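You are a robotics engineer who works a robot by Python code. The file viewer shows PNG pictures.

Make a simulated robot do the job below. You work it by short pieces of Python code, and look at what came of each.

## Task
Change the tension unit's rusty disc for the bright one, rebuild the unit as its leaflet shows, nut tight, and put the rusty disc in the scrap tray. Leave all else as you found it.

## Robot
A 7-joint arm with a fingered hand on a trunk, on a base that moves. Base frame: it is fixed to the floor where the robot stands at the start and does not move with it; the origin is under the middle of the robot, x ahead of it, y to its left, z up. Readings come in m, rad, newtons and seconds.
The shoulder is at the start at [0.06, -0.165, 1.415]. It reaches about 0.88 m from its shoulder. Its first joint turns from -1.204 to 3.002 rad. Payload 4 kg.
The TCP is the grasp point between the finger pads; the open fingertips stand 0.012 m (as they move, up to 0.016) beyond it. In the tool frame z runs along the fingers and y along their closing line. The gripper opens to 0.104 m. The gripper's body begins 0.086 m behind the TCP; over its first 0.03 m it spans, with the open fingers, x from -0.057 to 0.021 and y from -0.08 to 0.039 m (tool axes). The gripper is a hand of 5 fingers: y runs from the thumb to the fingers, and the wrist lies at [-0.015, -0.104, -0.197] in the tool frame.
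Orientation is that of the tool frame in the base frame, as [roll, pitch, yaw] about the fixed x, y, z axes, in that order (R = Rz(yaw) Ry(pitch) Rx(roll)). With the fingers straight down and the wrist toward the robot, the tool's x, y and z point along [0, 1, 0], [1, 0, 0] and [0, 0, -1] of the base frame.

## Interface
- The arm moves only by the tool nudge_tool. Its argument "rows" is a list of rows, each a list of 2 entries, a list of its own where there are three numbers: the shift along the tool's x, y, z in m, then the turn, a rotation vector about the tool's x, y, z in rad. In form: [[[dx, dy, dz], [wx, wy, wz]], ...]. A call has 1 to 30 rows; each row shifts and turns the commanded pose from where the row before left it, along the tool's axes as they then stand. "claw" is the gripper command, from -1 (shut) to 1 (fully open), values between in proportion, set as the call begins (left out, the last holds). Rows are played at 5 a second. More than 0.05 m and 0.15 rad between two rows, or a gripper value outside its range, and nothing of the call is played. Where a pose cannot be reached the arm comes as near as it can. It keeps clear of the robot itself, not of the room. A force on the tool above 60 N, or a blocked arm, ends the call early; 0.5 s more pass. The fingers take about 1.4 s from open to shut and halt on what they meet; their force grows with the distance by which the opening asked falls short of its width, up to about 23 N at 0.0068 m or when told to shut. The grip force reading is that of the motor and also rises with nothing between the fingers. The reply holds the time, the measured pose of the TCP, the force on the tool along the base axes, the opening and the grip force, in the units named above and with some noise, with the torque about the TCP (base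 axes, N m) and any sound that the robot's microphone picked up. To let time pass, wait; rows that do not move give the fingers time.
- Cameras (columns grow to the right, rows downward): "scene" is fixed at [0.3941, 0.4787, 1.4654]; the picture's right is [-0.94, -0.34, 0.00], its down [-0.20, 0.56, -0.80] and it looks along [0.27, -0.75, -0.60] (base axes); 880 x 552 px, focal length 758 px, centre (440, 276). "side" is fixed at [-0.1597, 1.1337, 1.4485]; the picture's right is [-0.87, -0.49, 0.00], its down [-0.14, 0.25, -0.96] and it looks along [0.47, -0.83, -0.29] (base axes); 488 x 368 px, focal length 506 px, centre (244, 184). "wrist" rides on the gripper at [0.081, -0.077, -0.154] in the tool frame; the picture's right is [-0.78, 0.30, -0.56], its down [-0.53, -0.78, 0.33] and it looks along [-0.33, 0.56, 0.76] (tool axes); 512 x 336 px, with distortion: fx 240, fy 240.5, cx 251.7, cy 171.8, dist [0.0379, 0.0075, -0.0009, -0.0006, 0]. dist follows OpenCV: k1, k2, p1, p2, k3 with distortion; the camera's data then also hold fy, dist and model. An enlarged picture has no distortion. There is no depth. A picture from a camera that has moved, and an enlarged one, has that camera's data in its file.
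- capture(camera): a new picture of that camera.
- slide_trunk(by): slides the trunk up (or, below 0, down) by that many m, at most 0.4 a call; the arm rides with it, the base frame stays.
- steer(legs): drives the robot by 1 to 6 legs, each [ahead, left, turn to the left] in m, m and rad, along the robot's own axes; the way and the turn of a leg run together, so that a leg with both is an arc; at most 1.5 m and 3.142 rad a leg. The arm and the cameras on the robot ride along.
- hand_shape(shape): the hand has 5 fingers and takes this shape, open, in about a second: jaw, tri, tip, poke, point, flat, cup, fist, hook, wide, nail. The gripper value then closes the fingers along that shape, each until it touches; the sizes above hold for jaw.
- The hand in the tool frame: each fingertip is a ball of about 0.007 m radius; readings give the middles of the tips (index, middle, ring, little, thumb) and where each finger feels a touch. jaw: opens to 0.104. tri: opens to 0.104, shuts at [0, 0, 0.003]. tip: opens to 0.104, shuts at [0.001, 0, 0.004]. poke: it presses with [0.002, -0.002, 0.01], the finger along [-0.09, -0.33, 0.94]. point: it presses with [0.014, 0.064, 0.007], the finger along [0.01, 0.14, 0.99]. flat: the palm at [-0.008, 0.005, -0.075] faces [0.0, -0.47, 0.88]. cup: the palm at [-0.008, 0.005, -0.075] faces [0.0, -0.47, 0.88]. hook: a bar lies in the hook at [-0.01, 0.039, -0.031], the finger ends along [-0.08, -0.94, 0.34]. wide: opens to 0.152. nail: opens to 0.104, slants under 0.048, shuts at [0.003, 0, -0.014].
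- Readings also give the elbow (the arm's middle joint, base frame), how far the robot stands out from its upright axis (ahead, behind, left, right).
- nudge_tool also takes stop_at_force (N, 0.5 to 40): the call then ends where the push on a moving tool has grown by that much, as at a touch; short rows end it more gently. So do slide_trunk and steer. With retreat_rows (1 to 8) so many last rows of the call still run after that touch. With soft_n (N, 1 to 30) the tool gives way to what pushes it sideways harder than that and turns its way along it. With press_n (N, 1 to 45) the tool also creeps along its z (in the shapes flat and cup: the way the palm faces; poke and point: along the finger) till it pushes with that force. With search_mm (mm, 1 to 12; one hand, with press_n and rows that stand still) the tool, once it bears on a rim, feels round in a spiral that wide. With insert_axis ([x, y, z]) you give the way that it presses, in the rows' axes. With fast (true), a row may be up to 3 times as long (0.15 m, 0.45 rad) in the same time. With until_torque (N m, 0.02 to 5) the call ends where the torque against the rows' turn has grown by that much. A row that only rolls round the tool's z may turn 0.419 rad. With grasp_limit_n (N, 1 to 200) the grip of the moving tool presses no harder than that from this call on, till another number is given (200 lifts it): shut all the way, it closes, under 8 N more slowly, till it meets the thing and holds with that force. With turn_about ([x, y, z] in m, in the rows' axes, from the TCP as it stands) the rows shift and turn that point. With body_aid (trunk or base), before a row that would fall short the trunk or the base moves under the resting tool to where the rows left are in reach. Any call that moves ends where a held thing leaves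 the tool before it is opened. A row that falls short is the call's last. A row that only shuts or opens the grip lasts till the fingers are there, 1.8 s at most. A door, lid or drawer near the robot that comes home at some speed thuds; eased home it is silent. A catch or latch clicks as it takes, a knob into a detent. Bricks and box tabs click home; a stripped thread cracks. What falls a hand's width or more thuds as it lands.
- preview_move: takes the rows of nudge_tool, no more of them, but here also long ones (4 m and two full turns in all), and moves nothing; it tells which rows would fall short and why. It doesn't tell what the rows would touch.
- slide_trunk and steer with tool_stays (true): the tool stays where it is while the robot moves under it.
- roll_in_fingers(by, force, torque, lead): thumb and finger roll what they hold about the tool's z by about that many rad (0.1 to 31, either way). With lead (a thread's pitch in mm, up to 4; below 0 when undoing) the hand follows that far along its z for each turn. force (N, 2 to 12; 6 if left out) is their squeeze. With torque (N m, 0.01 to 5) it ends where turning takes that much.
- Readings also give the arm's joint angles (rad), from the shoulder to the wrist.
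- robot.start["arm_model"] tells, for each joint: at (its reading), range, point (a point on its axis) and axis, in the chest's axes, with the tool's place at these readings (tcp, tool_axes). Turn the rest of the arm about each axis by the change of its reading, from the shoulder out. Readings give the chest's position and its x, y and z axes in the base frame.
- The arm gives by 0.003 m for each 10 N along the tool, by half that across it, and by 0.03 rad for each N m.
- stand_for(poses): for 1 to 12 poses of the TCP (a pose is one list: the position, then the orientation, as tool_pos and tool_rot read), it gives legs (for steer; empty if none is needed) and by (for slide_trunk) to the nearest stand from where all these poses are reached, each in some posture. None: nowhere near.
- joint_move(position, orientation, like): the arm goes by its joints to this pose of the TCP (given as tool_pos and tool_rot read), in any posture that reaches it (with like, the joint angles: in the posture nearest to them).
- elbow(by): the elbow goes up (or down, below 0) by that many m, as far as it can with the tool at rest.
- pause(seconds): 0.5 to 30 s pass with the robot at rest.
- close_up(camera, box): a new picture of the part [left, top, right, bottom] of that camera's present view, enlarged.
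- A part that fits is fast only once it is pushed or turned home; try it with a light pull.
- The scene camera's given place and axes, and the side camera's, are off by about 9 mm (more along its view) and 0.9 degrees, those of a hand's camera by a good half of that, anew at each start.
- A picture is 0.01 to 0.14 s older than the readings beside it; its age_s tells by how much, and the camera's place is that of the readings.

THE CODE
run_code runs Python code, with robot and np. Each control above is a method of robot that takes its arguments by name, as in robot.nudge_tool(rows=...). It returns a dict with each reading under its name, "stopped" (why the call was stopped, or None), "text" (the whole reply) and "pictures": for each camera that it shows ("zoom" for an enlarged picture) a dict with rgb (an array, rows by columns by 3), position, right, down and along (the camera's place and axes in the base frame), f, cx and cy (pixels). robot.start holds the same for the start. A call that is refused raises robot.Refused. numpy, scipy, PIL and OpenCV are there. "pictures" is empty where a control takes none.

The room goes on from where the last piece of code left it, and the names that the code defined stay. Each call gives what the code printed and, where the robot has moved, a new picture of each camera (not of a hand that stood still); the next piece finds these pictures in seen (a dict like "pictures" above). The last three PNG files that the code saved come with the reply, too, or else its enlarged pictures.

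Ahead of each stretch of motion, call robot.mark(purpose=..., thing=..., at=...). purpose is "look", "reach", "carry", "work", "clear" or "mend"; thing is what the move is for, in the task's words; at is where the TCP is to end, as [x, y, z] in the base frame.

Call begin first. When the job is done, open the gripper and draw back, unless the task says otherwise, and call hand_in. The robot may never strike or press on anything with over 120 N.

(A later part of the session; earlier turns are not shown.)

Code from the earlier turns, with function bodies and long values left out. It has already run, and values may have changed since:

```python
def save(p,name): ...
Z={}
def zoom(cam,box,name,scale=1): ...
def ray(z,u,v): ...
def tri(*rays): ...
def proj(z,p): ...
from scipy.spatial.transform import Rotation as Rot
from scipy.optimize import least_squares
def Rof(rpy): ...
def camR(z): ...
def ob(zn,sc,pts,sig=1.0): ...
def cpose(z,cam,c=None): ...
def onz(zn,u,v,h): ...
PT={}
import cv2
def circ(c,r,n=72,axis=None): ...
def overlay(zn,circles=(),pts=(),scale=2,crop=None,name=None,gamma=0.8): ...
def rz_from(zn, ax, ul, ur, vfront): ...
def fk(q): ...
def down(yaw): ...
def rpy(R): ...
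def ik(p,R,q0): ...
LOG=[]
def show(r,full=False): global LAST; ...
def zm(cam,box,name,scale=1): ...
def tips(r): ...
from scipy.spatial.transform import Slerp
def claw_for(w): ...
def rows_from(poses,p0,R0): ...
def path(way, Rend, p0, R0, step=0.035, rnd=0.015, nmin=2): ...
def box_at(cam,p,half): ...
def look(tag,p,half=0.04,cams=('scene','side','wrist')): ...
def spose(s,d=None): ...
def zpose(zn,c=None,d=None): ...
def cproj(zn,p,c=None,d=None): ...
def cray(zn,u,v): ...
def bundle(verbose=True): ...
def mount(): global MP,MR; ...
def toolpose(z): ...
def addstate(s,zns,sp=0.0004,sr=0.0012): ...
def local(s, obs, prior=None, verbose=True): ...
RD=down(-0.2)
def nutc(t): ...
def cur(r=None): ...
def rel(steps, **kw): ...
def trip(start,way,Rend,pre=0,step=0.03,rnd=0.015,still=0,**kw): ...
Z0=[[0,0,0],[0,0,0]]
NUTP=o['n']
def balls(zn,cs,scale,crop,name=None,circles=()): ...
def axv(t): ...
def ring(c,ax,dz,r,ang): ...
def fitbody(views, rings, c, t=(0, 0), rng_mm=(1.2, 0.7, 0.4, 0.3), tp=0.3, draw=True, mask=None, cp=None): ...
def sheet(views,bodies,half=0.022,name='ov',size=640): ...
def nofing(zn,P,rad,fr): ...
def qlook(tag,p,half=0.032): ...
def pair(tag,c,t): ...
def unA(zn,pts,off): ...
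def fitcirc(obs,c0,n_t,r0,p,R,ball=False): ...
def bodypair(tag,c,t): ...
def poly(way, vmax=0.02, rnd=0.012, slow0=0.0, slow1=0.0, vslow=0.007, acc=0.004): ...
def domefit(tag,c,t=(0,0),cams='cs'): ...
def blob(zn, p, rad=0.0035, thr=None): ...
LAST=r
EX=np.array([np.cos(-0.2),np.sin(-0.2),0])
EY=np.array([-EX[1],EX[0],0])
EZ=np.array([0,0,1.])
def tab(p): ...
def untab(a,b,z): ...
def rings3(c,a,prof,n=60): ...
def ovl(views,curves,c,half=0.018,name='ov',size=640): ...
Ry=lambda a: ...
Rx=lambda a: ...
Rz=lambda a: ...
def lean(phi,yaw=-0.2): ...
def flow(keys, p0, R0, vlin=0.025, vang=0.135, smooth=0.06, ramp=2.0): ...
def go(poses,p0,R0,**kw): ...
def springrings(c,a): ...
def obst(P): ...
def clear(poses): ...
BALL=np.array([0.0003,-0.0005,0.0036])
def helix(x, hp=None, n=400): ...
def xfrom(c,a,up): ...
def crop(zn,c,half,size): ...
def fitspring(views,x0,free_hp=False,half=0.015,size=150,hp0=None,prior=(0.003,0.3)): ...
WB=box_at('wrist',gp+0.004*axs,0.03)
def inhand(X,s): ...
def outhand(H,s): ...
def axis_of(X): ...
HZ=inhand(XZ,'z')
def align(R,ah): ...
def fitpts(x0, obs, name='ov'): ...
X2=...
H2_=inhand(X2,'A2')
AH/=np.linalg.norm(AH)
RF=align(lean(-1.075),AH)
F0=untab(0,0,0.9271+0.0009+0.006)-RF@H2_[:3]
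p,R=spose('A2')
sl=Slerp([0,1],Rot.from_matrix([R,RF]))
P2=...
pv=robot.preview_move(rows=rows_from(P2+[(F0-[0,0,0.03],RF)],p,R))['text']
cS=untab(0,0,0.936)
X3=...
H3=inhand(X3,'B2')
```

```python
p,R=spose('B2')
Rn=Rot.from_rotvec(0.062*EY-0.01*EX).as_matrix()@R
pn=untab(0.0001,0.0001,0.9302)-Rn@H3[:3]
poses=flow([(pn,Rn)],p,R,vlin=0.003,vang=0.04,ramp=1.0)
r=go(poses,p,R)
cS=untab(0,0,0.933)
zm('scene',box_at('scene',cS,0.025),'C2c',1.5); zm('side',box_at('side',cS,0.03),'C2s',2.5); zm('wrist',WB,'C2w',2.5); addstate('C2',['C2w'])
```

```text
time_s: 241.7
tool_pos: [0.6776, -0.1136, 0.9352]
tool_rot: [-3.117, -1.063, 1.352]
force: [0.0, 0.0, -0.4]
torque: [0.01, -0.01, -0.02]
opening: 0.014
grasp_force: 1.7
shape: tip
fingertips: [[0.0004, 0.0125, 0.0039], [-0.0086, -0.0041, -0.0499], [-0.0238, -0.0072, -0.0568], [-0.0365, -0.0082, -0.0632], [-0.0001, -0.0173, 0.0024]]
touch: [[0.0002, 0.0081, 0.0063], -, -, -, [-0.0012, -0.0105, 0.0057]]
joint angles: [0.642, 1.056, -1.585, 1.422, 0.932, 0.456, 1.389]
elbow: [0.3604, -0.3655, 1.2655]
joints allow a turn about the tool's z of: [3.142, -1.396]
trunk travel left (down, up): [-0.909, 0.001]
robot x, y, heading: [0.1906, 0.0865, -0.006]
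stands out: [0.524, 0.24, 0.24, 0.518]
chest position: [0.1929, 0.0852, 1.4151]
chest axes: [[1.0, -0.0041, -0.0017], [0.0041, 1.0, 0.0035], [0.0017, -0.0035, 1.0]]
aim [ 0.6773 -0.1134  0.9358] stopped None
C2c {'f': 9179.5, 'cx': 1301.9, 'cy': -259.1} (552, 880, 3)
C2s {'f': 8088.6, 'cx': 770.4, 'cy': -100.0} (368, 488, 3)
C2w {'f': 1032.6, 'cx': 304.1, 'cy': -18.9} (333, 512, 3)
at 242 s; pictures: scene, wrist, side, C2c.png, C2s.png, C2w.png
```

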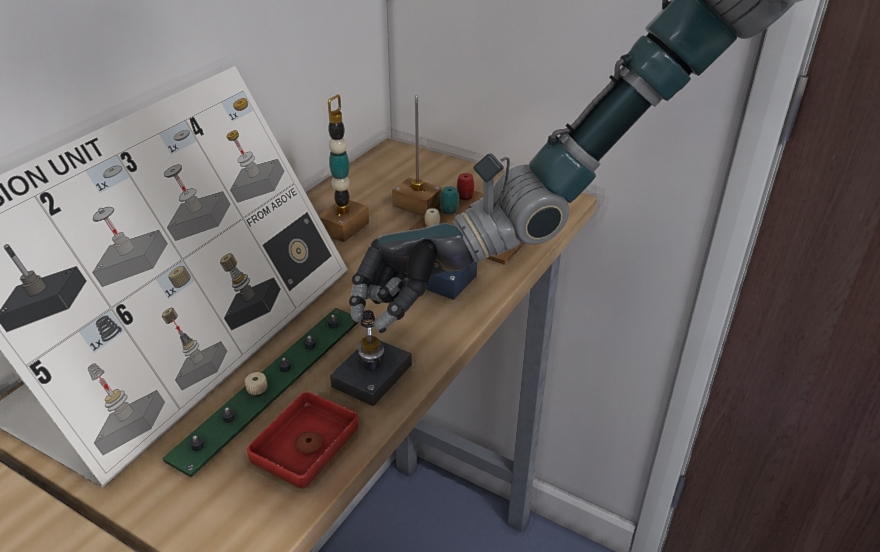

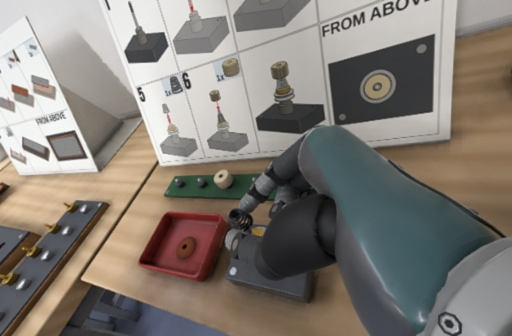

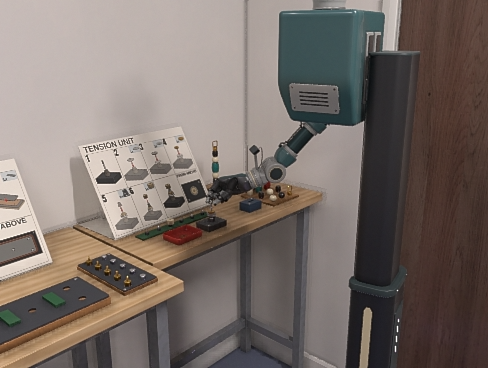

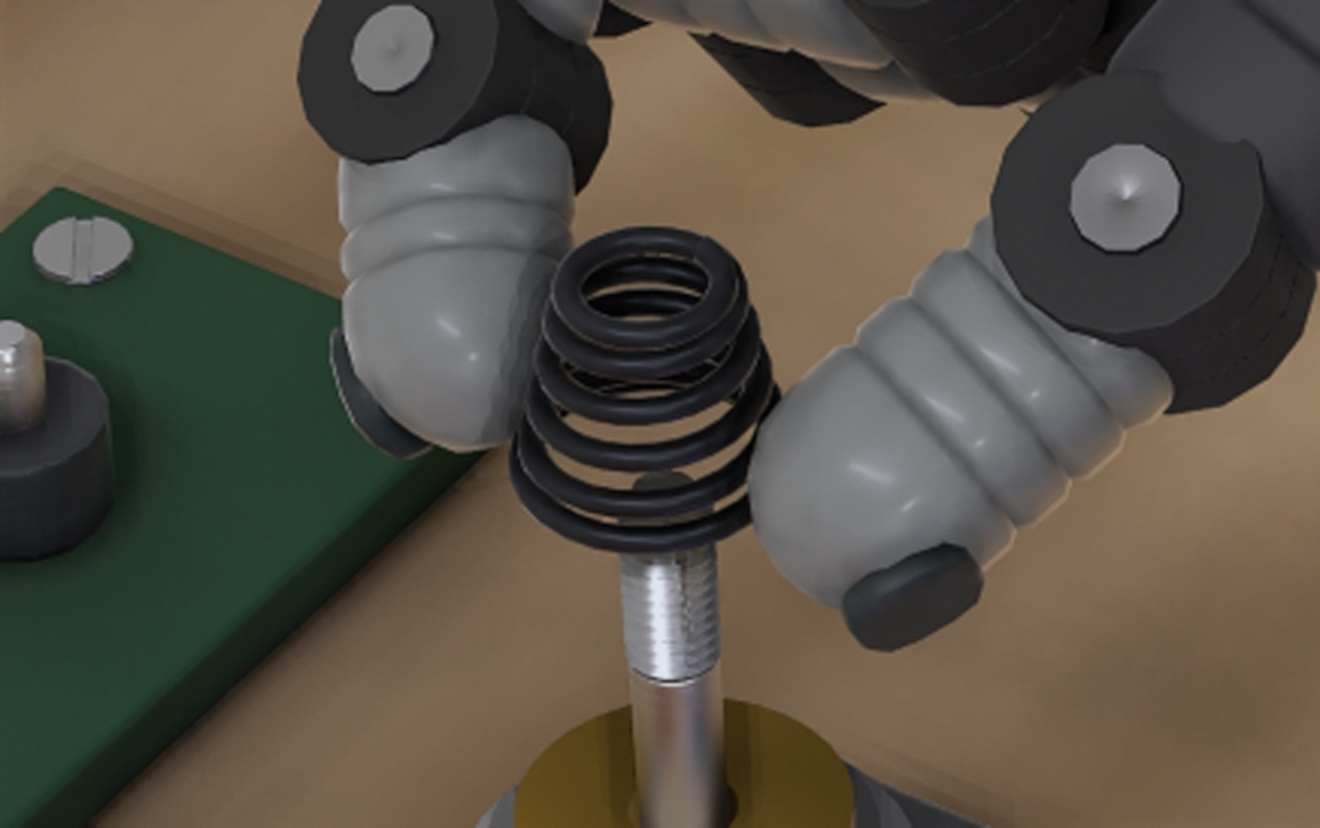

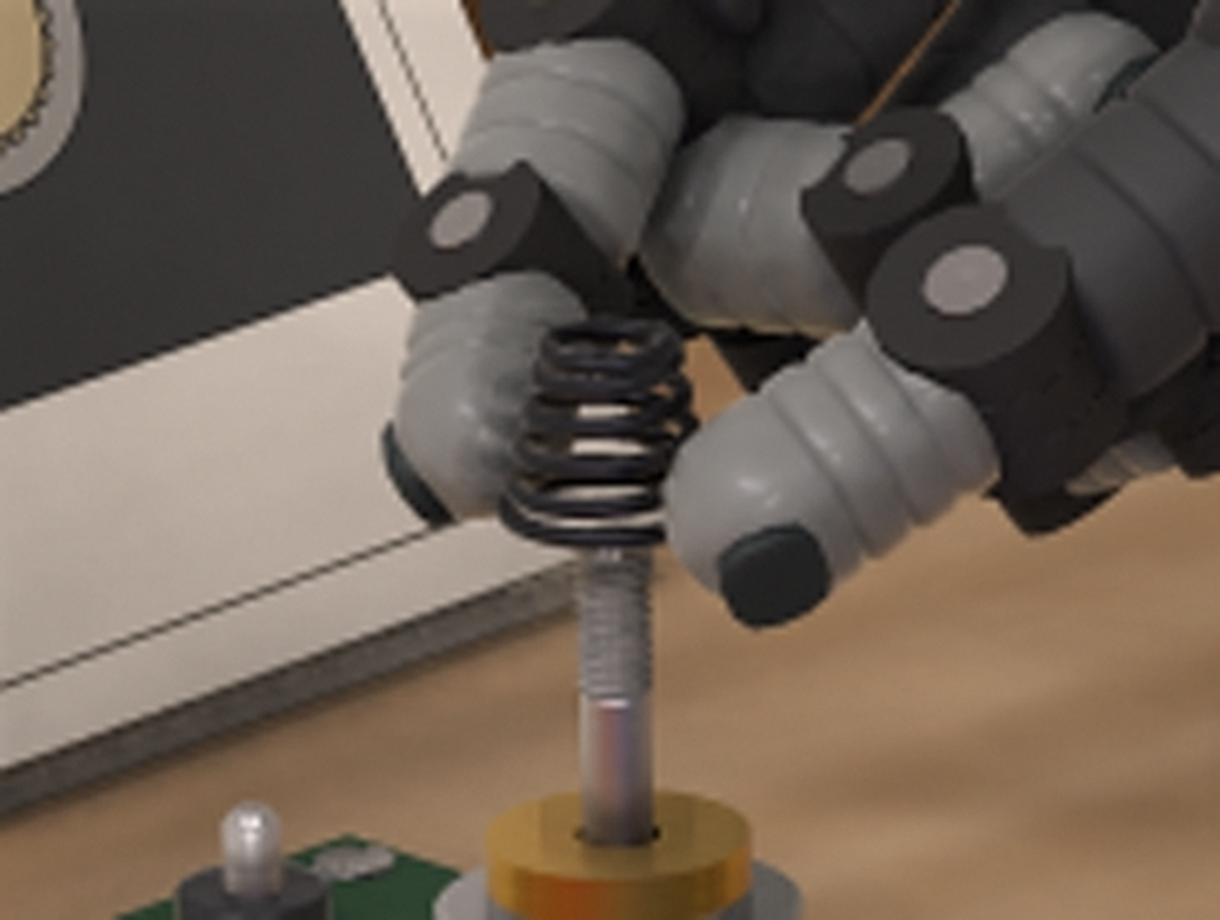

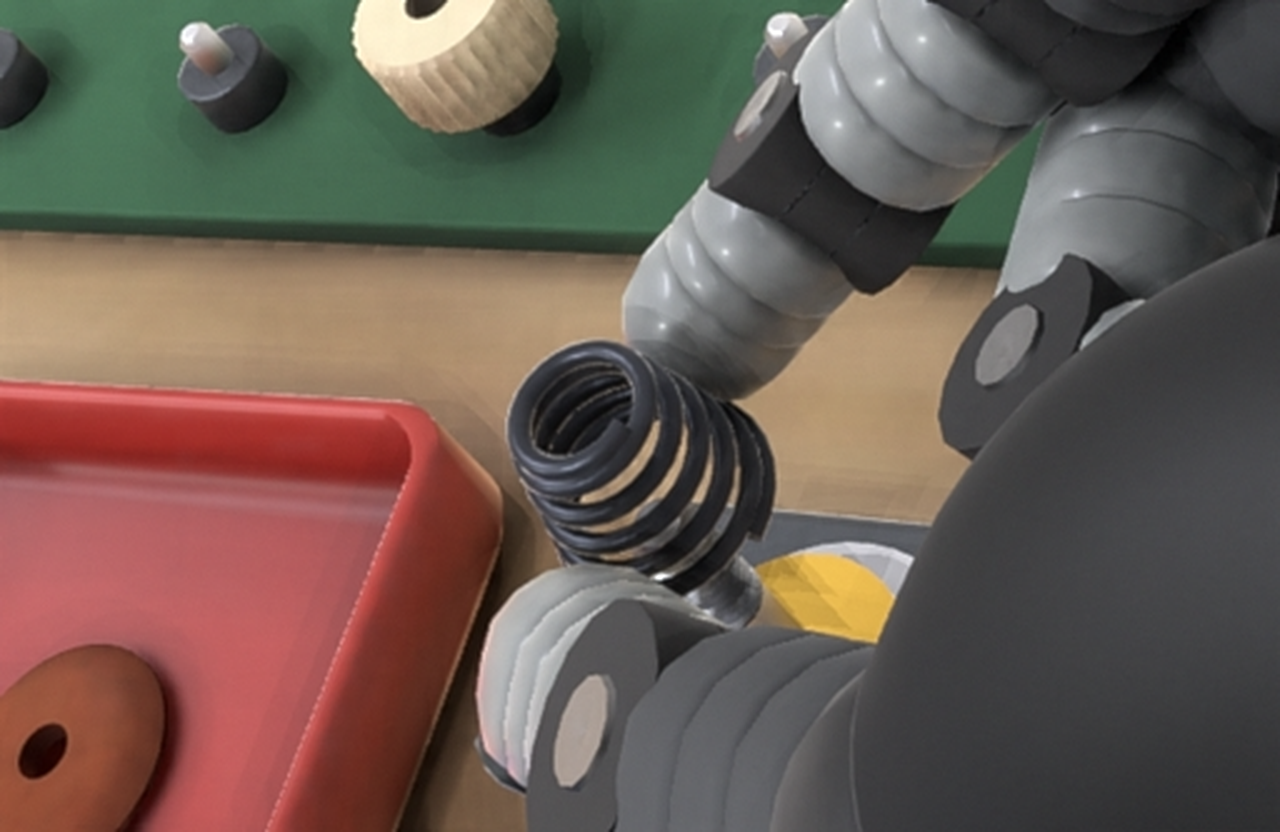

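```python
o=local('C2',{'C2w':(2.5,{'p2':(193,31),'p4':(782,20),'C2ht':(581,730),'C2hi':(759,104)}),'C2c':(1.5,{'C2ht':(1125,198),'C2hi':(392,48)}),'C2s':(2.5,{'C2ht':(965,280),'C2hi':(461,219)})})
print(tab(spose('C2')[0]))
X4=fitpts(outhand(H3,'C2'),{'C2c':(1.5,{'n':(645,288),'s':[(510,460),(650,554),(645,226)]}),'C2s':(2.5,{'n':(610,341),'s':[(499,505),(612,548),(610,317)]}),'C2w':(2.5,{'n':(582,411),'e':(755,539),'s':[(775,480),(507,430),(690,588)]})})
H4=inhand(X4,'C2'); print(H4[:3],axis_of(H4))
```

```text
hand [ 0.6786 -0.1137  0.9331] off [-0.0008 -0.0003 -0.      0.0006  0.0008  0.0014] res [-0.9  0.1  0.3  1.3  0.3  0.5  0.1 -1.2  0.   0.1  0.7  0.5 -0.6 -0.6
 -0.7 -0.1]
C2hi [ 0.7    -0.1216  0.9454] tool [ 0.0092  0.0224 -0.0092]
C2ht [ 0.6504 -0.118   0.9496] tool [ 0.0094 -0.027  -0.0163]
[ 0.0023 -0.0049  0.9331]
res [ 1.1 -0.5  0.5  1.1 -0.  -0.8  1.5 -0.5  0.4  0.7 -0.8 -0.2 -1.4 -0.8
 -0.6  0.4 -0.4]
wide centre [ 0.001  -0.0006  0.9284] axis [-0.025  -0.0004  0.9997]
[-0.002  -0.0013  0.0061] [ 0.8749 -0.0371 -0.4829]
at 242 s; pictures: ov.png
```

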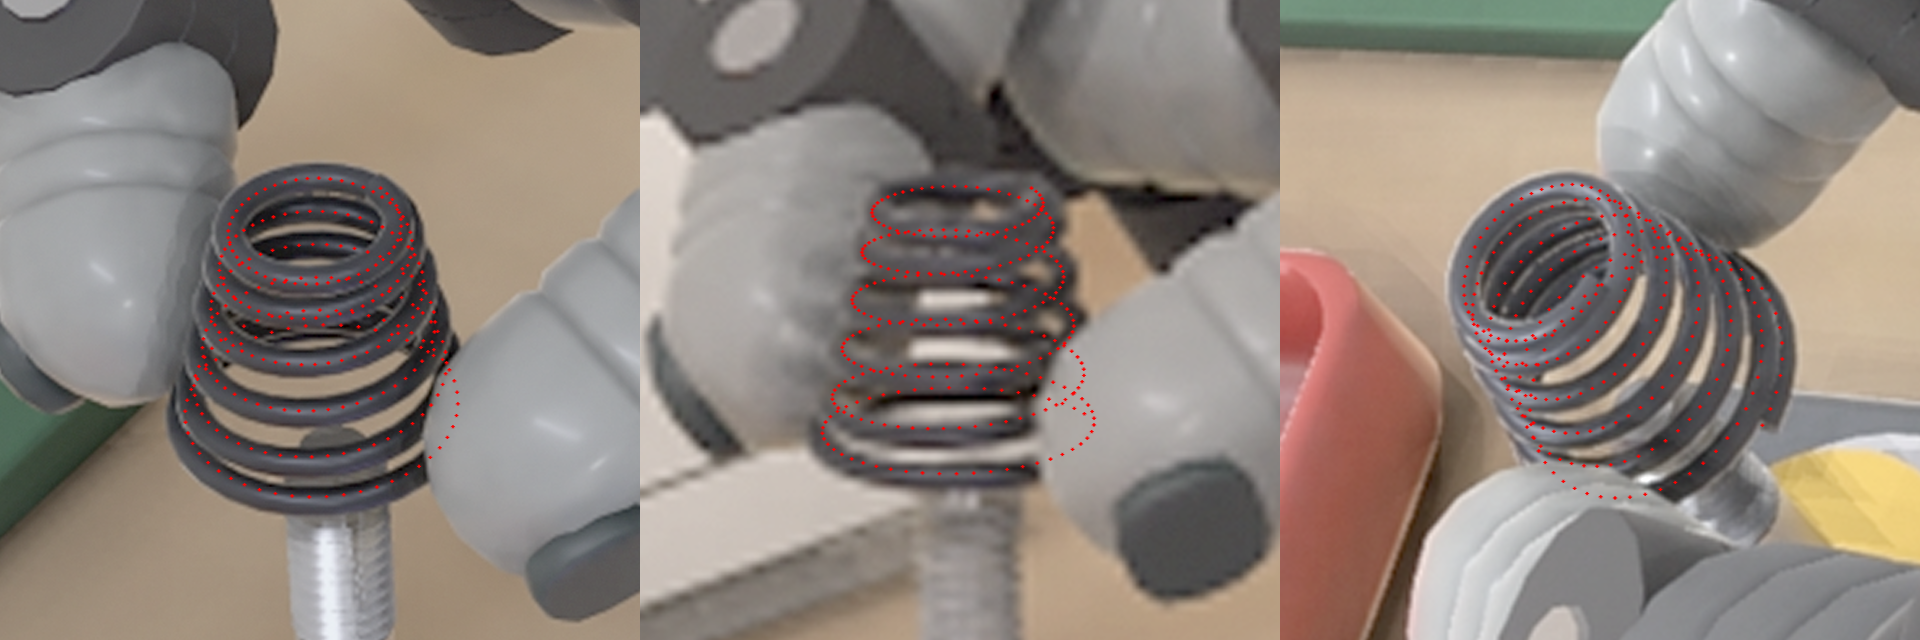

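```python
robot.mark(purpose="carry",thing="spring",at=[0.6775,-0.1130,0.9095])
r=rel([-0.0007*EX+0.0004*EY-0.0004*EZ,-0.0002*EX+0.0001*EY-0.0012*EZ,[0,0,-0.002],[0,0,-0.003],[0,0,-0.003]],stop_at_force=2.5)
cS=untab(0,0,0.924)
zm('scene',box_at('scene',cS,0.025),'D2c',1.5); zm('side',box_at('side',cS,0.03),'D2s',2.5); zm('wrist',WB,'D2w',2.5); addstate('D2',['D2w'])
```

```text
time_s: 243.1
tool_pos: [0.6784, -0.1133, 0.9249]
tool_rot: [-3.121, -1.063, 1.355]
force: [-0.2, 0.3, 0.6]
torque: [0.0, 0.03, 0.02]
opening: 0.014
grasp_force: 1.2
shape: tip
fingertips: [[0.0004, 0.0125, 0.0039], [-0.0086, -0.0041, -0.0499], [-0.0238, -0.0072, -0.0568], [-0.0365, -0.0082, -0.0632], [-0.0001, -0.0173, 0.0024]]
touch: [[-0.0006, 0.007, 0.0056], -, -, -, [-0.001, -0.0099, 0.006]]
joint angles: [0.634, 1.035, -1.588, 1.389, 0.927, 0.473, 1.391]
elbow: [0.3632, -0.3591, 1.26]
joints allow a turn about the tool's z of: [2.967, -1.222]
trunk travel left (down, up): [-0.909, 0.001]
robot x, y, heading: [0.1906, 0.0865, -0.006]
stands out: [0.523, 0.24, 0.24, 0.515]
chest position: [0.193, 0.0852, 1.4151]
chest axes: [[1.0, -0.0041, -0.0017], [0.0041, 1.0, 0.0035], [0.0017, -0.0035, 1.0]]
stopped: None
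D2c {'f': 9240.3, 'cx': 1302.7, 'cy': -340.0} (552, 880, 3)
D2s {'f': 8088.6, 'cx': 768.8, 'cy': -143.2} (368, 488, 3)
D2w {'f': 1032.6, 'cx': 304.1, 'cy': -18.9} (333, 512, 3)
at 243 s; pictures: scene, wrist, side, D2c.png, D2s.png, D2w.png
```

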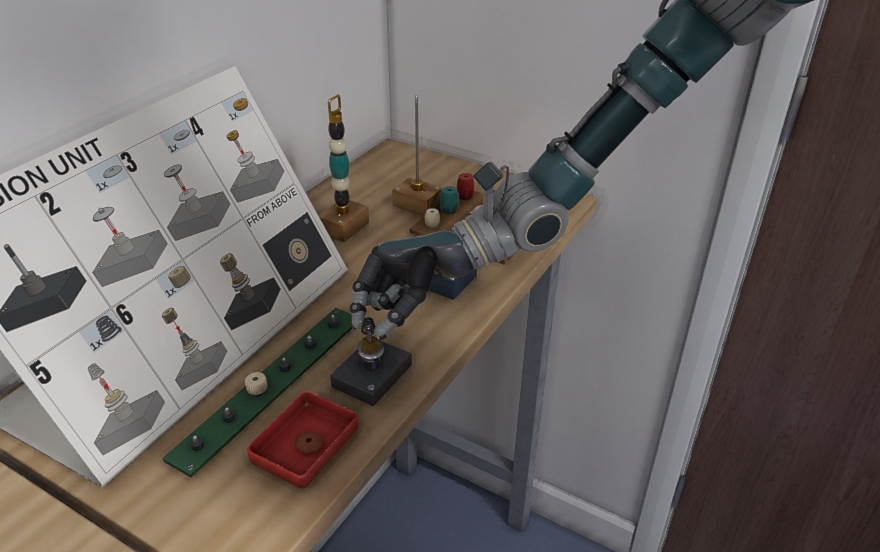

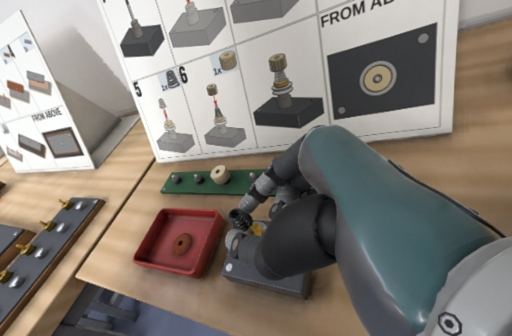

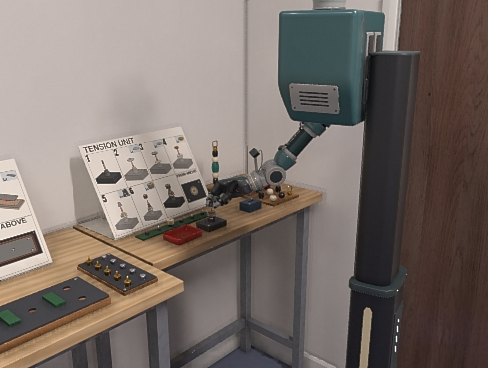

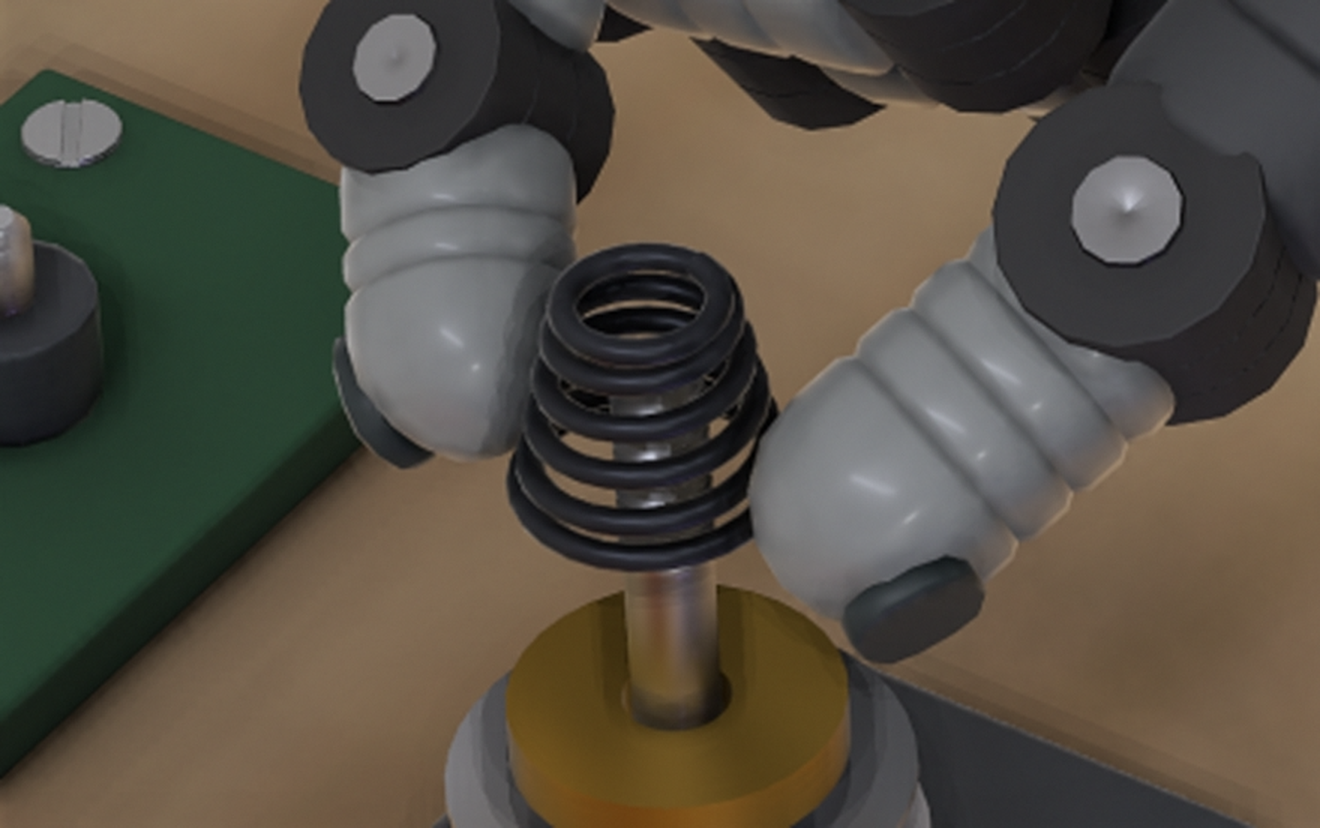

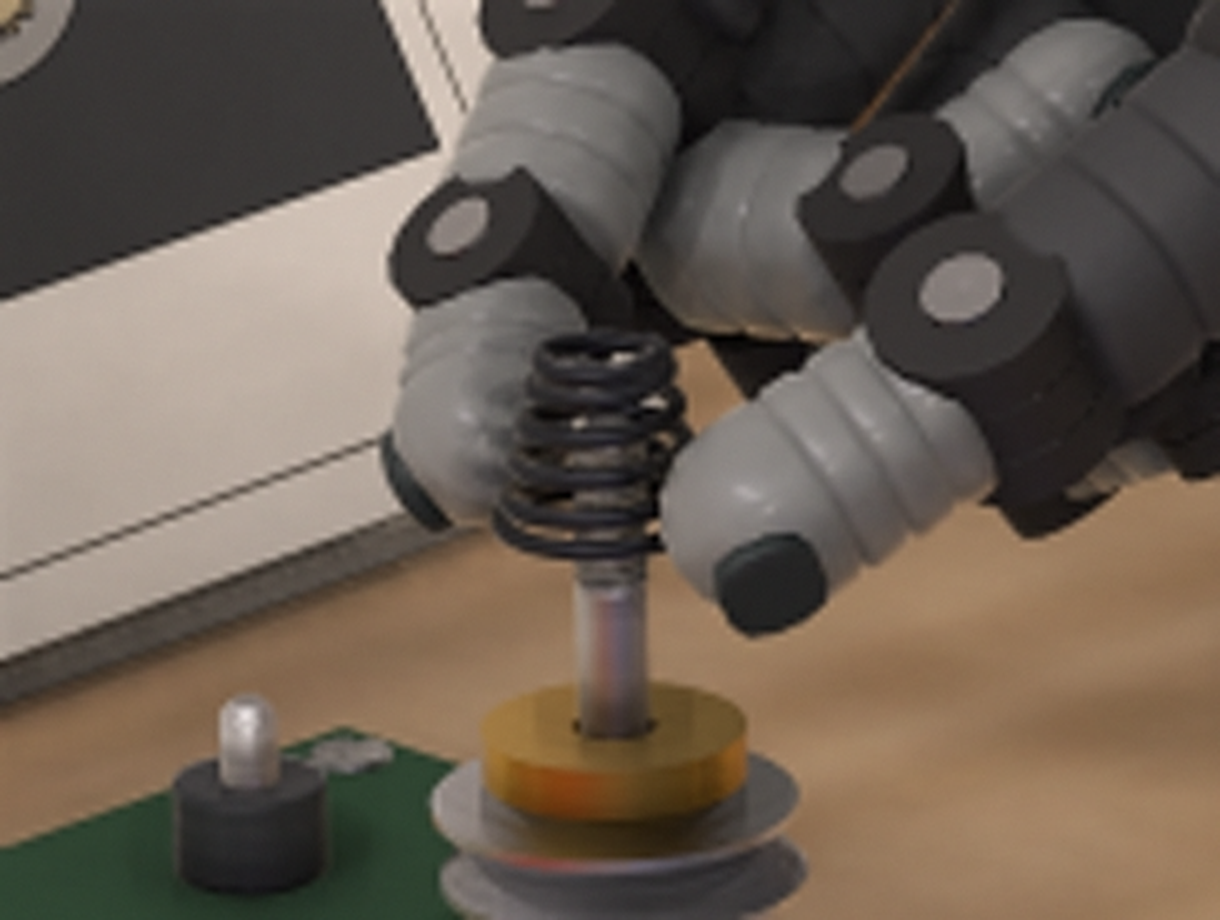

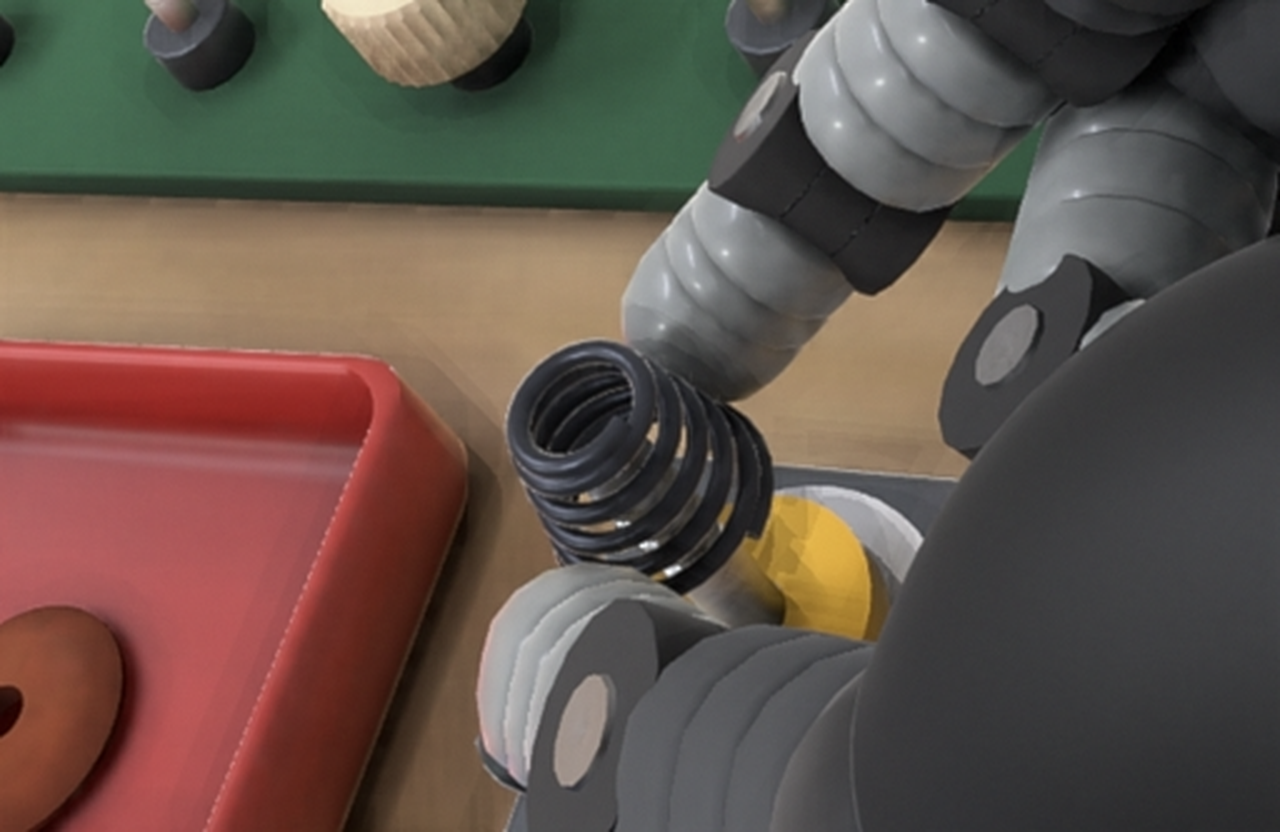

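```python
r=rel([-0.0004*EX-0.003*EZ,-0.0003*EX-0.004*EZ,[0,0,-0.0035],[0,0,-0.002]],stop_at_force=3)
if r['tool_pos'][2]<0.916:
    robot.mark(purpose="clear",thing="spring",at=[float(x) for x in r['tool_pos']])
    r=show(robot.nudge_tool(rows=[Z0],claw=claw_for(0.036)))
cS=untab(0,0,0.910)
zm('scene',box_at('scene',cS,0.03),'E2c',1.5); zm('side',box_at('side',cS,0.03),'E2s',2.5); zm('wrist',WB,'E2w',2.5); addstate('E2',['E2w'])
```

```text
time_s: 244.4
tool_pos: [0.6776, -0.1132, 0.9135]
tool_rot: [-3.121, -1.063, 1.355]
force: [-0.4, -0.6, -0.3]
torque: [-0.04, -0.01, 0.03]
opening: 0.014
grasp_force: 1.2
shape: tip
fingertips: [[0.0004, 0.0125, 0.0039], [-0.0086, -0.0041, -0.0499], [-0.0238, -0.0072, -0.0568], [-0.0365, -0.0082, -0.0632], [-0.0001, -0.0173, 0.0024]]
touch: [[0.0006, 0.007, 0.0064], -, -, -, [-0.0017, -0.0095, 0.0051]]
joint angles: [0.651, 1.009, -1.635, 1.351, 0.956, 0.504, 1.375]
elbow: [0.368, -0.3531, 1.2566]
joints allow a turn about the tool's z of: [2.967, -1.222]
trunk travel left (down, up): [-0.909, 0.001]
robot x, y, heading: [0.1906, 0.0865, -0.006]
stands out: [0.523, 0.24, 0.24, 0.511]
chest position: [0.1933, 0.0847, 1.4141]
chest axes: [[1.0, -0.0041, -0.0019], [0.0041, 1.0, 0.0035], [0.0019, -0.0035, 1.0]]
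stopped: None
time_s: 245.8
tool_pos: [0.6774, -0.113, 0.9136]
tool_rot: [-3.121, -1.063, 1.355]
force: [0.4, 0.3, 1.3]
mean force: [0.15, 0.14, 0.06]
torque: [0.01, 0.01, -0.01]
opening: 0.0341
grasp_force: 0.1
shape: tip
fingertips: [[0.0001, 0.0254, 0.0044], [-0.0078, -0.0042, -0.0469], [-0.0245, -0.0069, -0.0547], [-0.0367, -0.0082, -0.0623], [-0.0001, -0.0263, 0.0028]]
joint angles: [0.651, 1.009, -1.635, 1.353, 0.956, 0.504, 1.375]
elbow: [0.368, -0.3531, 1.2566]
joints allow a turn about the tool's z of: [2.967, -1.222]
trunk travel left (down, up): [-0.909, 0.001]
robot x, y, heading: [0.1906, 0.0865, -0.006]
stands out: [0.532, 0.24, 0.24, 0.511]
chest position: [0.1931, 0.0847, 1.4141]
chest axes: [[1.0, -0.0041, -0.0017], [0.0041, 1.0, 0.0035], [0.0017, -0.0035, 1.0]]
E2c {'f': 7765.9, 'cx': 1158.4, 'cy': -341.0} (552, 880, 3)
E2s {'f': 8088.6, 'cx': 768.0, 'cy': -210.4} (368, 488, 3)
E2w {'f': 1032.6, 'cx': 304.1, 'cy': -18.9} (333, 512, 3)
at 246 s; pictures: scene, wrist, side, E2c.png, E2s.png, E2w.png
```

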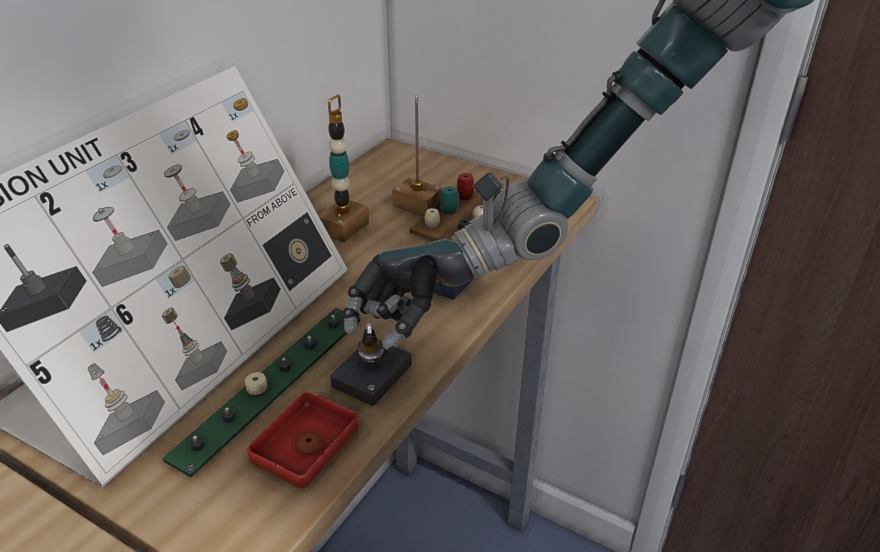

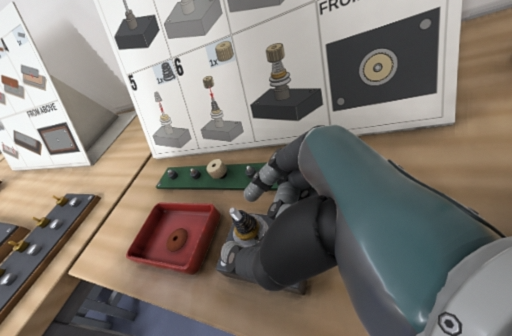

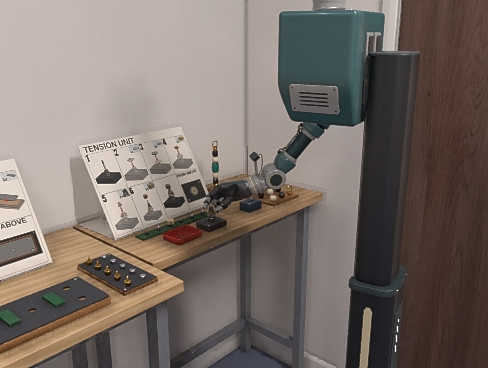

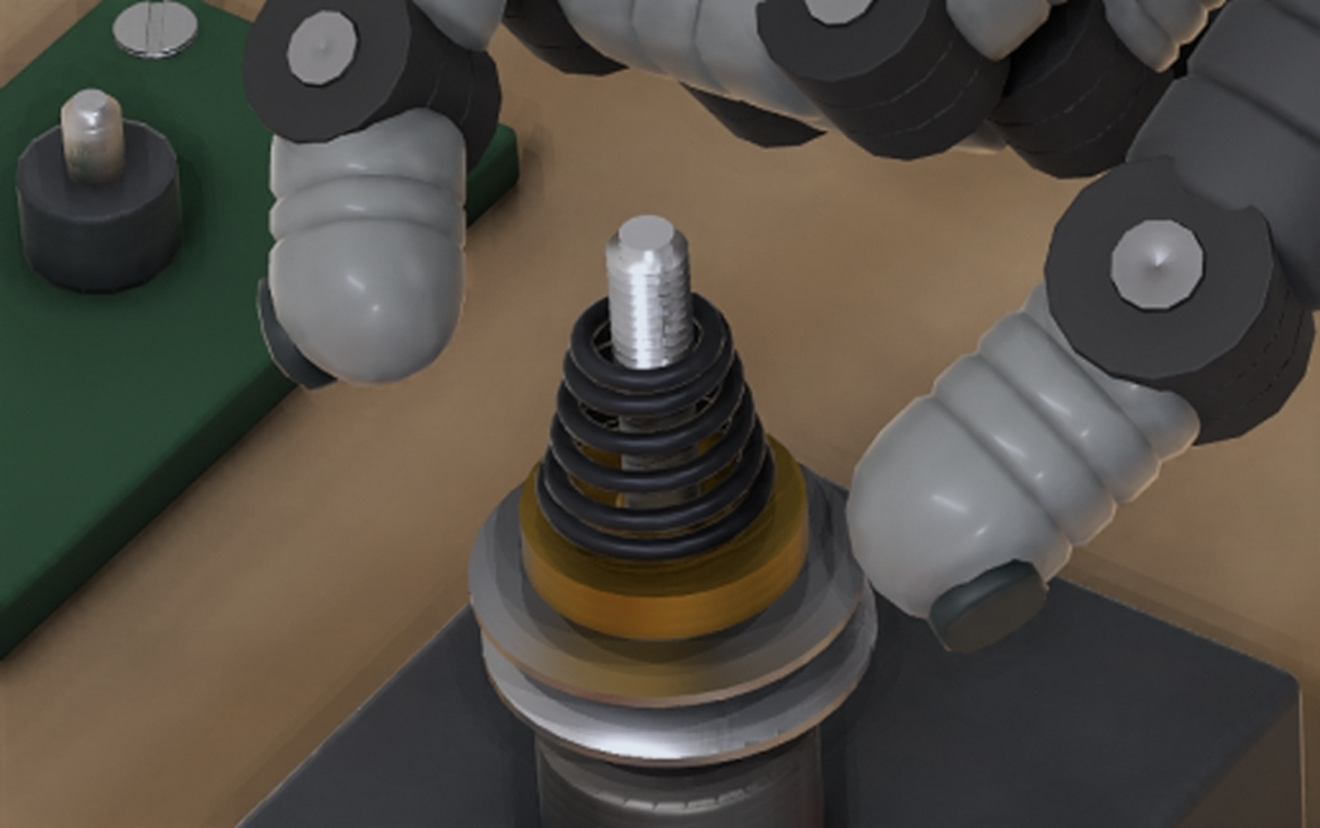

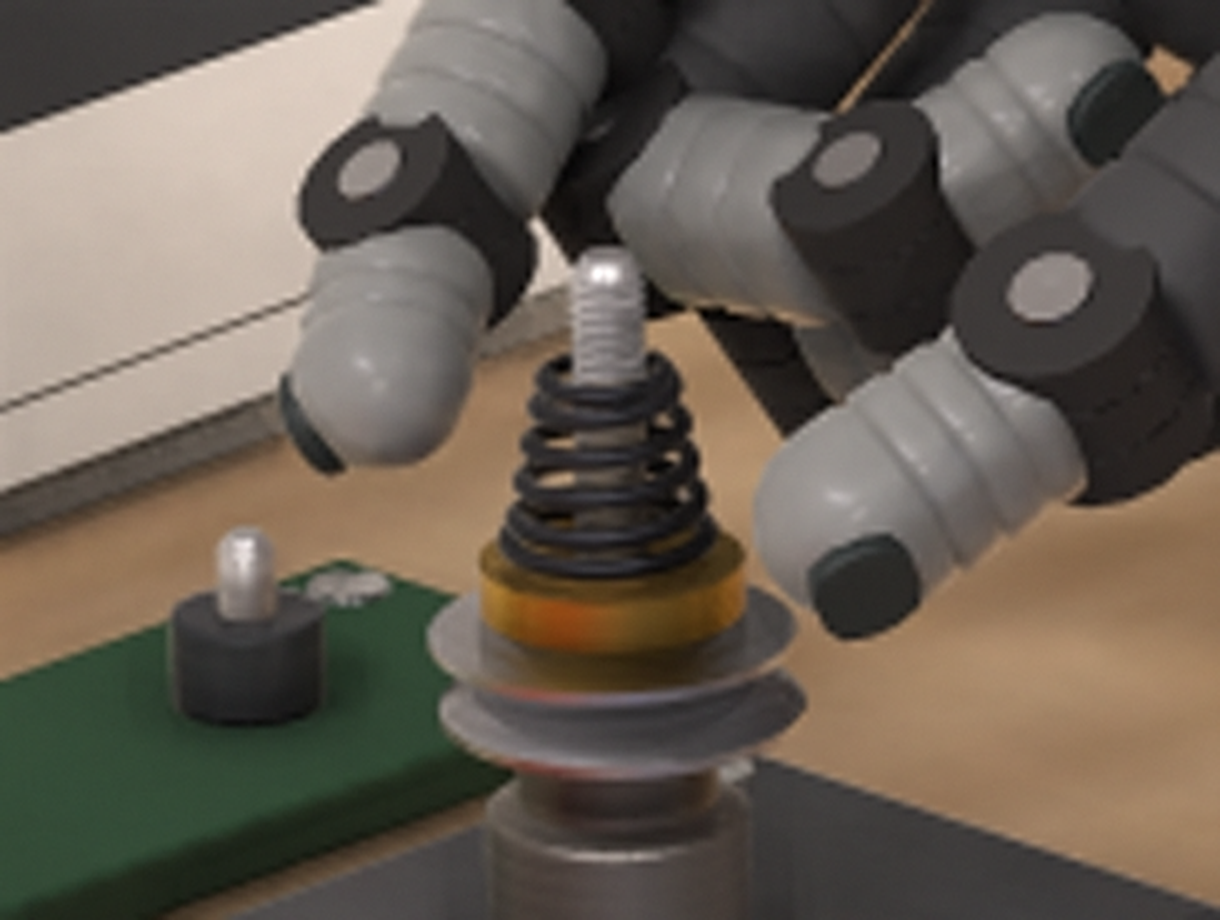

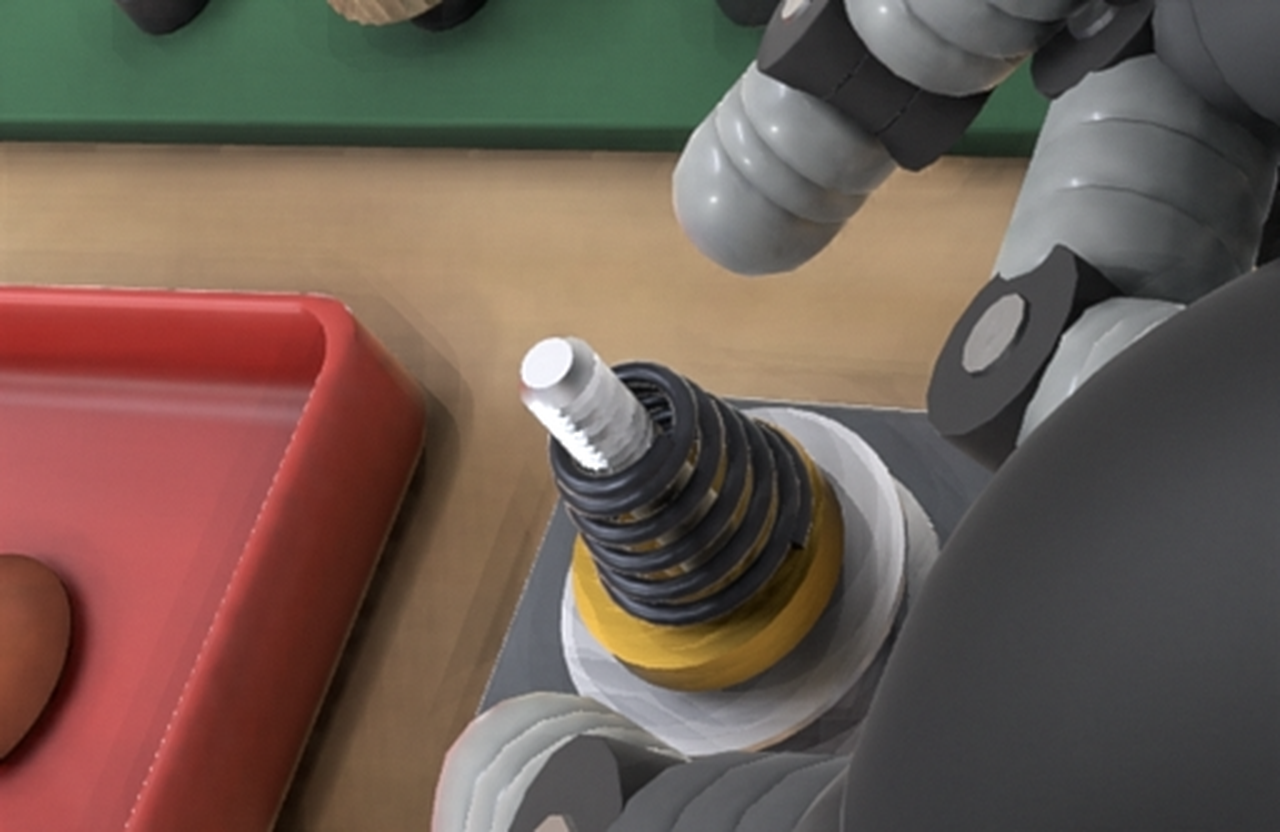

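```python
for l in LOG:
    if l['time_s']<134:
        t=l['text'].split('\n'); keep=[x for x in t if not x.startswith(('chest','stands','robot x','trunk tr','elbow','torque'))]
        print(' | '.join(keep)); print()
```

```text
time_s: 2.2 | tool_pos: [0.4897, -0.3836, 1.04] | tool_rot: [3.142, -0.001, 1.567] | force: [-1.0, -0.1, -0.3] | opening: 0.1035 | grasp_force: 0.0 | shape: jaw | fingertips: [[0.0066, 0.0582, 0.003], [-0.0109, 0.0591, 0.0039], [-0.0281, 0.0594, -0.0001], [-0.0432, 0.0567, -0.0196], [0.0003, -0.0589, 0.0023]] | joint angles: [-0.452, 0.431, 0.895, 2.004, 0.977, -1.374, -0.499]

time_s: 3.1 | tool_pos: [0.4893, -0.3841, 1.0401] | tool_rot: [3.142, -0.001, 1.566] | force: [-0.4, 0.1, -0.5] | opening: 0.103 | grasp_force: 0.1 | shape: tip | fingertips: [[0.0009, 0.0576, 0.0032], [-0.0088, -0.0042, -0.0414], [-0.0245, -0.0083, -0.0504], [-0.0371, -0.0089, -0.0566], [0.0003, -0.0589, 0.0023]] | joint angles: [-0.452, 0.431, 0.897, 2.004, 0.979, -1.372, -0.499]

time_s: 7.0 | tool_pos: [0.6797, -0.1089, 0.9544] | tool_rot: [-3.138, 0.001, 1.373] | force: [0.6, 0.5, 0.7] | opening: 0.0387 | grasp_force: 0.1 | shape: tip | fingertips: [[-0.0002, 0.0272, 0.0043], [-0.0089, -0.0042, -0.0472], [-0.0251, -0.0071, -0.0548], [-0.0371, -0.0086, -0.0624], [0.0005, -0.0286, 0.0033]] | joint angles: [-0.019, 0.237, -0.112, 1.904, 0.003, -1.25, 0.384] | joints allow a turn about the tool's z of: [1.222, -3.84]

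time_s: 8.3 | tool_pos: [0.677, -0.1094, 0.9292] | tool_rot: [-3.136, 0.0, 1.373] | force: [0.9, 0.4, 0.3] | opening: 0.0344 | grasp_force: 0.0 | shape: tip | fingertips: [[0.0011, 0.0244, 0.0048], [-0.0089, -0.0042, -0.0472], [-0.0251, -0.0071, -0.0548], [-0.0361, -0.0077, -0.0621], [0.0002, -0.026, 0.0029]] | joint angles: [-0.038, 0.23, -0.115, 1.843, -0.009, -1.173, 0.391] | joints allow a turn about the tool's z of: [1.047, -3.84]

time_s: 62.4 | tool_pos: [0.6784, -0.1086, 0.9332] | tool_rot: [3.134, 0.005, -1.737] | force: [0.7, 0.5, 0.4] | mean force: [-0.39, -0.36, -0.26] | opening: 0.0253 | grasp_force: 0.1 | shape: tip | fingertips: [[0.0003, 0.0203, 0.0054], [-0.009, -0.0046, -0.0485], [-0.025, -0.0067, -0.0561], [-0.0361, -0.0077, -0.0621], [0.0004, -0.0215, 0.0026]] | joint angles: [0.864, 0.473, -1.073, 0.969, 1.339, -1.874, -2.56] | fingers rolled: -12.601 | strokes: 5

time_s: 124.1 | tool_pos: [0.678, -0.1092, 0.9401] | tool_rot: [3.128, 0.017, -1.389] | force: [0.5, 0.2, -0.1] | opening: 0.0143 | grasp_force: 8.3 | shape: tip | fingertips: [[0.0001, 0.0153, 0.0048], [-0.0077, -0.0021, -0.0595], [-0.0245, -0.0042, -0.0655], [-0.0373, -0.0065, -0.0711], [-0.0012, -0.0174, 0.0032]] | touch: [[0.0, 0.01, 0.0038], -, -, -, [0.0002, -0.0121, 0.0032]] | joint angles: [0.969, 0.475, -1.318, 1.021, 1.368, -1.88, -2.787] | fingers rolled: -12.915 | strokes: 5 | stopped: it has come off its thread and is still held

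time_s: 130.2 | tool_pos: [0.7817, -0.0351, 0.892] | tool_rot: [3.14, 0.003, 1.367] | force: [0.0, 0.0, 0.3] | opening: 0.013 | grasp_force: 23.1 | shape: tip | fingertips: [[0.0008, 0.0139, 0.0032], [-0.0077, -0.0021, -0.0595], [-0.0245, -0.0042, -0.0655], [-0.0373, -0.0065, -0.0711], [0.0002, -0.0154, 0.0029]] | touch: [[0.0008, 0.0108, 0.004], -, -, -, [0.001, -0.0118, 0.0033]] | joint angles: [0.49, 0.419, -0.833, 1.375, 0.096, -1.059, 0.995] | joints allow a turn about the tool's z of: [1.745, -1.92]

time_s: 132.0 | tool_pos: [0.7843, -0.0353, 0.8767] | tool_rot: [3.141, 0.005, 1.367] | force: [-0.4, -1.8, 0.6] | opening: 0.0131 | grasp_force: 22.9 | shape: tip | fingertips: [[0.0008, 0.0139, 0.0032], [-0.0077, -0.0021, -0.0595], [-0.0245, -0.0042, -0.0655], [-0.0373, -0.0065, -0.0711], [0.0031, -0.016, 0.0029]] | touch: [[0.0015, 0.0097, 0.0038], -, -, -, [0.0031, -0.0122, 0.0027]] | joint angles: [0.489, 0.4, -0.836, 1.312, 0.08, -1.012, 0.998] | joints allow a turn about the tool's z of: [1.571, -1.92]
at 246 s; pictures: none, as the robot has not moved
```

```python
p0=np.array([0.6777,-0.1131,0.9132]); R0c=Rof(LAST['tool_rot']); sl=Slerp([0,1],Rot.from_matrix([R0c,RD]))
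GN=np.array([NUTP[0],NUTP[1],0.8745])-np.r_[(RD@BALL)[:2],0]
HN=GN+[0,0,0.012]
PN=flow([(p0+[0,0,0.032],sl(0.08).as_matrix()),(untab(0.03,0.025,0.953),sl(0.4).as_matrix()),(GN+[0,0,0.045]-0.004*EX-0.004*EY,sl(0.9).as_matrix()),(HN,RD,0.6)],p0,R0c,ramp=2,vang=0.135)
clear(PN); print(len(PN))
for q,Rq in PN: print(np.round(tab(q),4))
pv=robot.preview_move(rows=rows_from(PN,p0,R0c))['text']; print(pv); assert pv.startswith('every row')
robot.mark(purpose="reach",thing="nut",at=[float(x) for x in GN])
r=go(PN,p0,R0c)
look('F2',np.array(NUTP)+[0,0,0.004],0.035); addstate('F2',['F2w'])
```

```text
{'base': (0.0384, 0, 7), 'stud': (0.0077, 1, 0), 'discs': (0.0126, 0, 3), 'washer': (0.0093, 0, 0), 'tray': (0.0226, 11, 0), 'nut': (0.002, 11, 3), 'p4': (0.038, 11, 0), 'p5': (0.0661, 0, 4), 'bluebox': (0.0511, 0, 11), 'beads': (0.1534, 0, 9), 'leaflet': (0.0279, 11, 4)}
12
[ 0.0013 -0.0045  0.9195]
[ 0.0028 -0.003   0.9352]
[0.0097 0.0041 0.9469]
[0.0208 0.0156 0.9504]
[0.0332 0.0288 0.9495]
[0.047  0.0443 0.9429]
[0.0613 0.0605 0.9344]
[0.0754 0.0766 0.9258]
[0.0851 0.0874 0.915 ]
[0.0887 0.0914 0.9012]
[0.09   0.0927 0.8902]
[0.0905 0.0931 0.8865]
every row is in reach
fingertips at the last pose, as now bent (base frame): [[0.808, -0.04, 0.882], [0.778, -0.042, 0.933], [0.772, -0.057, 0.941], [0.768, -0.069, 0.948], [0.758, -0.029, 0.883]]
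time_s: 248.8
tool_pos: [0.7844, -0.0348, 0.8869]
tool_rot: [-3.132, -0.002, 1.369]
force: [0.7, -0.2, 0.8]
torque: [-0.04, 0.03, -0.03]
opening: 0.0344
grasp_force: 0.1
shape: tip
fingertips: [[0.0001, 0.0254, 0.0044], [-0.0078, -0.0042, -0.0469], [-0.0245, -0.0069, -0.0547], [-0.0367, -0.0082, -0.0623], [-0.0001, -0.0263, 0.0028]]
joint angles: [0.483, 0.408, -0.813, 1.354, 0.105, -1.042, 0.974]
elbow: [0.4099, -0.1972, 1.1394]
joints allow a turn about the tool's z of: [1.745, -1.92]
trunk travel left (down, up): [-0.909, 0.001]
robot x, y, heading: [0.1906, 0.0865, -0.006]
stands out: [0.643, 0.24, 0.24, 0.37]
chest position: [0.1952, 0.0878, 1.4143]
chest axes: [[1.0, -0.0041, -0.0024], [0.0041, 1.0, 0.0021], [0.0024, -0.0021, 1.0]]
aim [ 0.7845 -0.0351  0.8865] stopped None
F2c {'f': 6571.2, 'cx': 2044.9, 'cy': -592.7} (552, 880, 3)
F2s {'f': 8088.6, 'cx': 1427.2, 'cy': -368.8} (368, 488, 3)
F2w {'f': 906.5, 'cx': 294.2, 'cy': -13.5} (333, 512, 3)
at 249 s; pictures: scene, wrist, side, F2c.png, F2s.png, F2w.png
```

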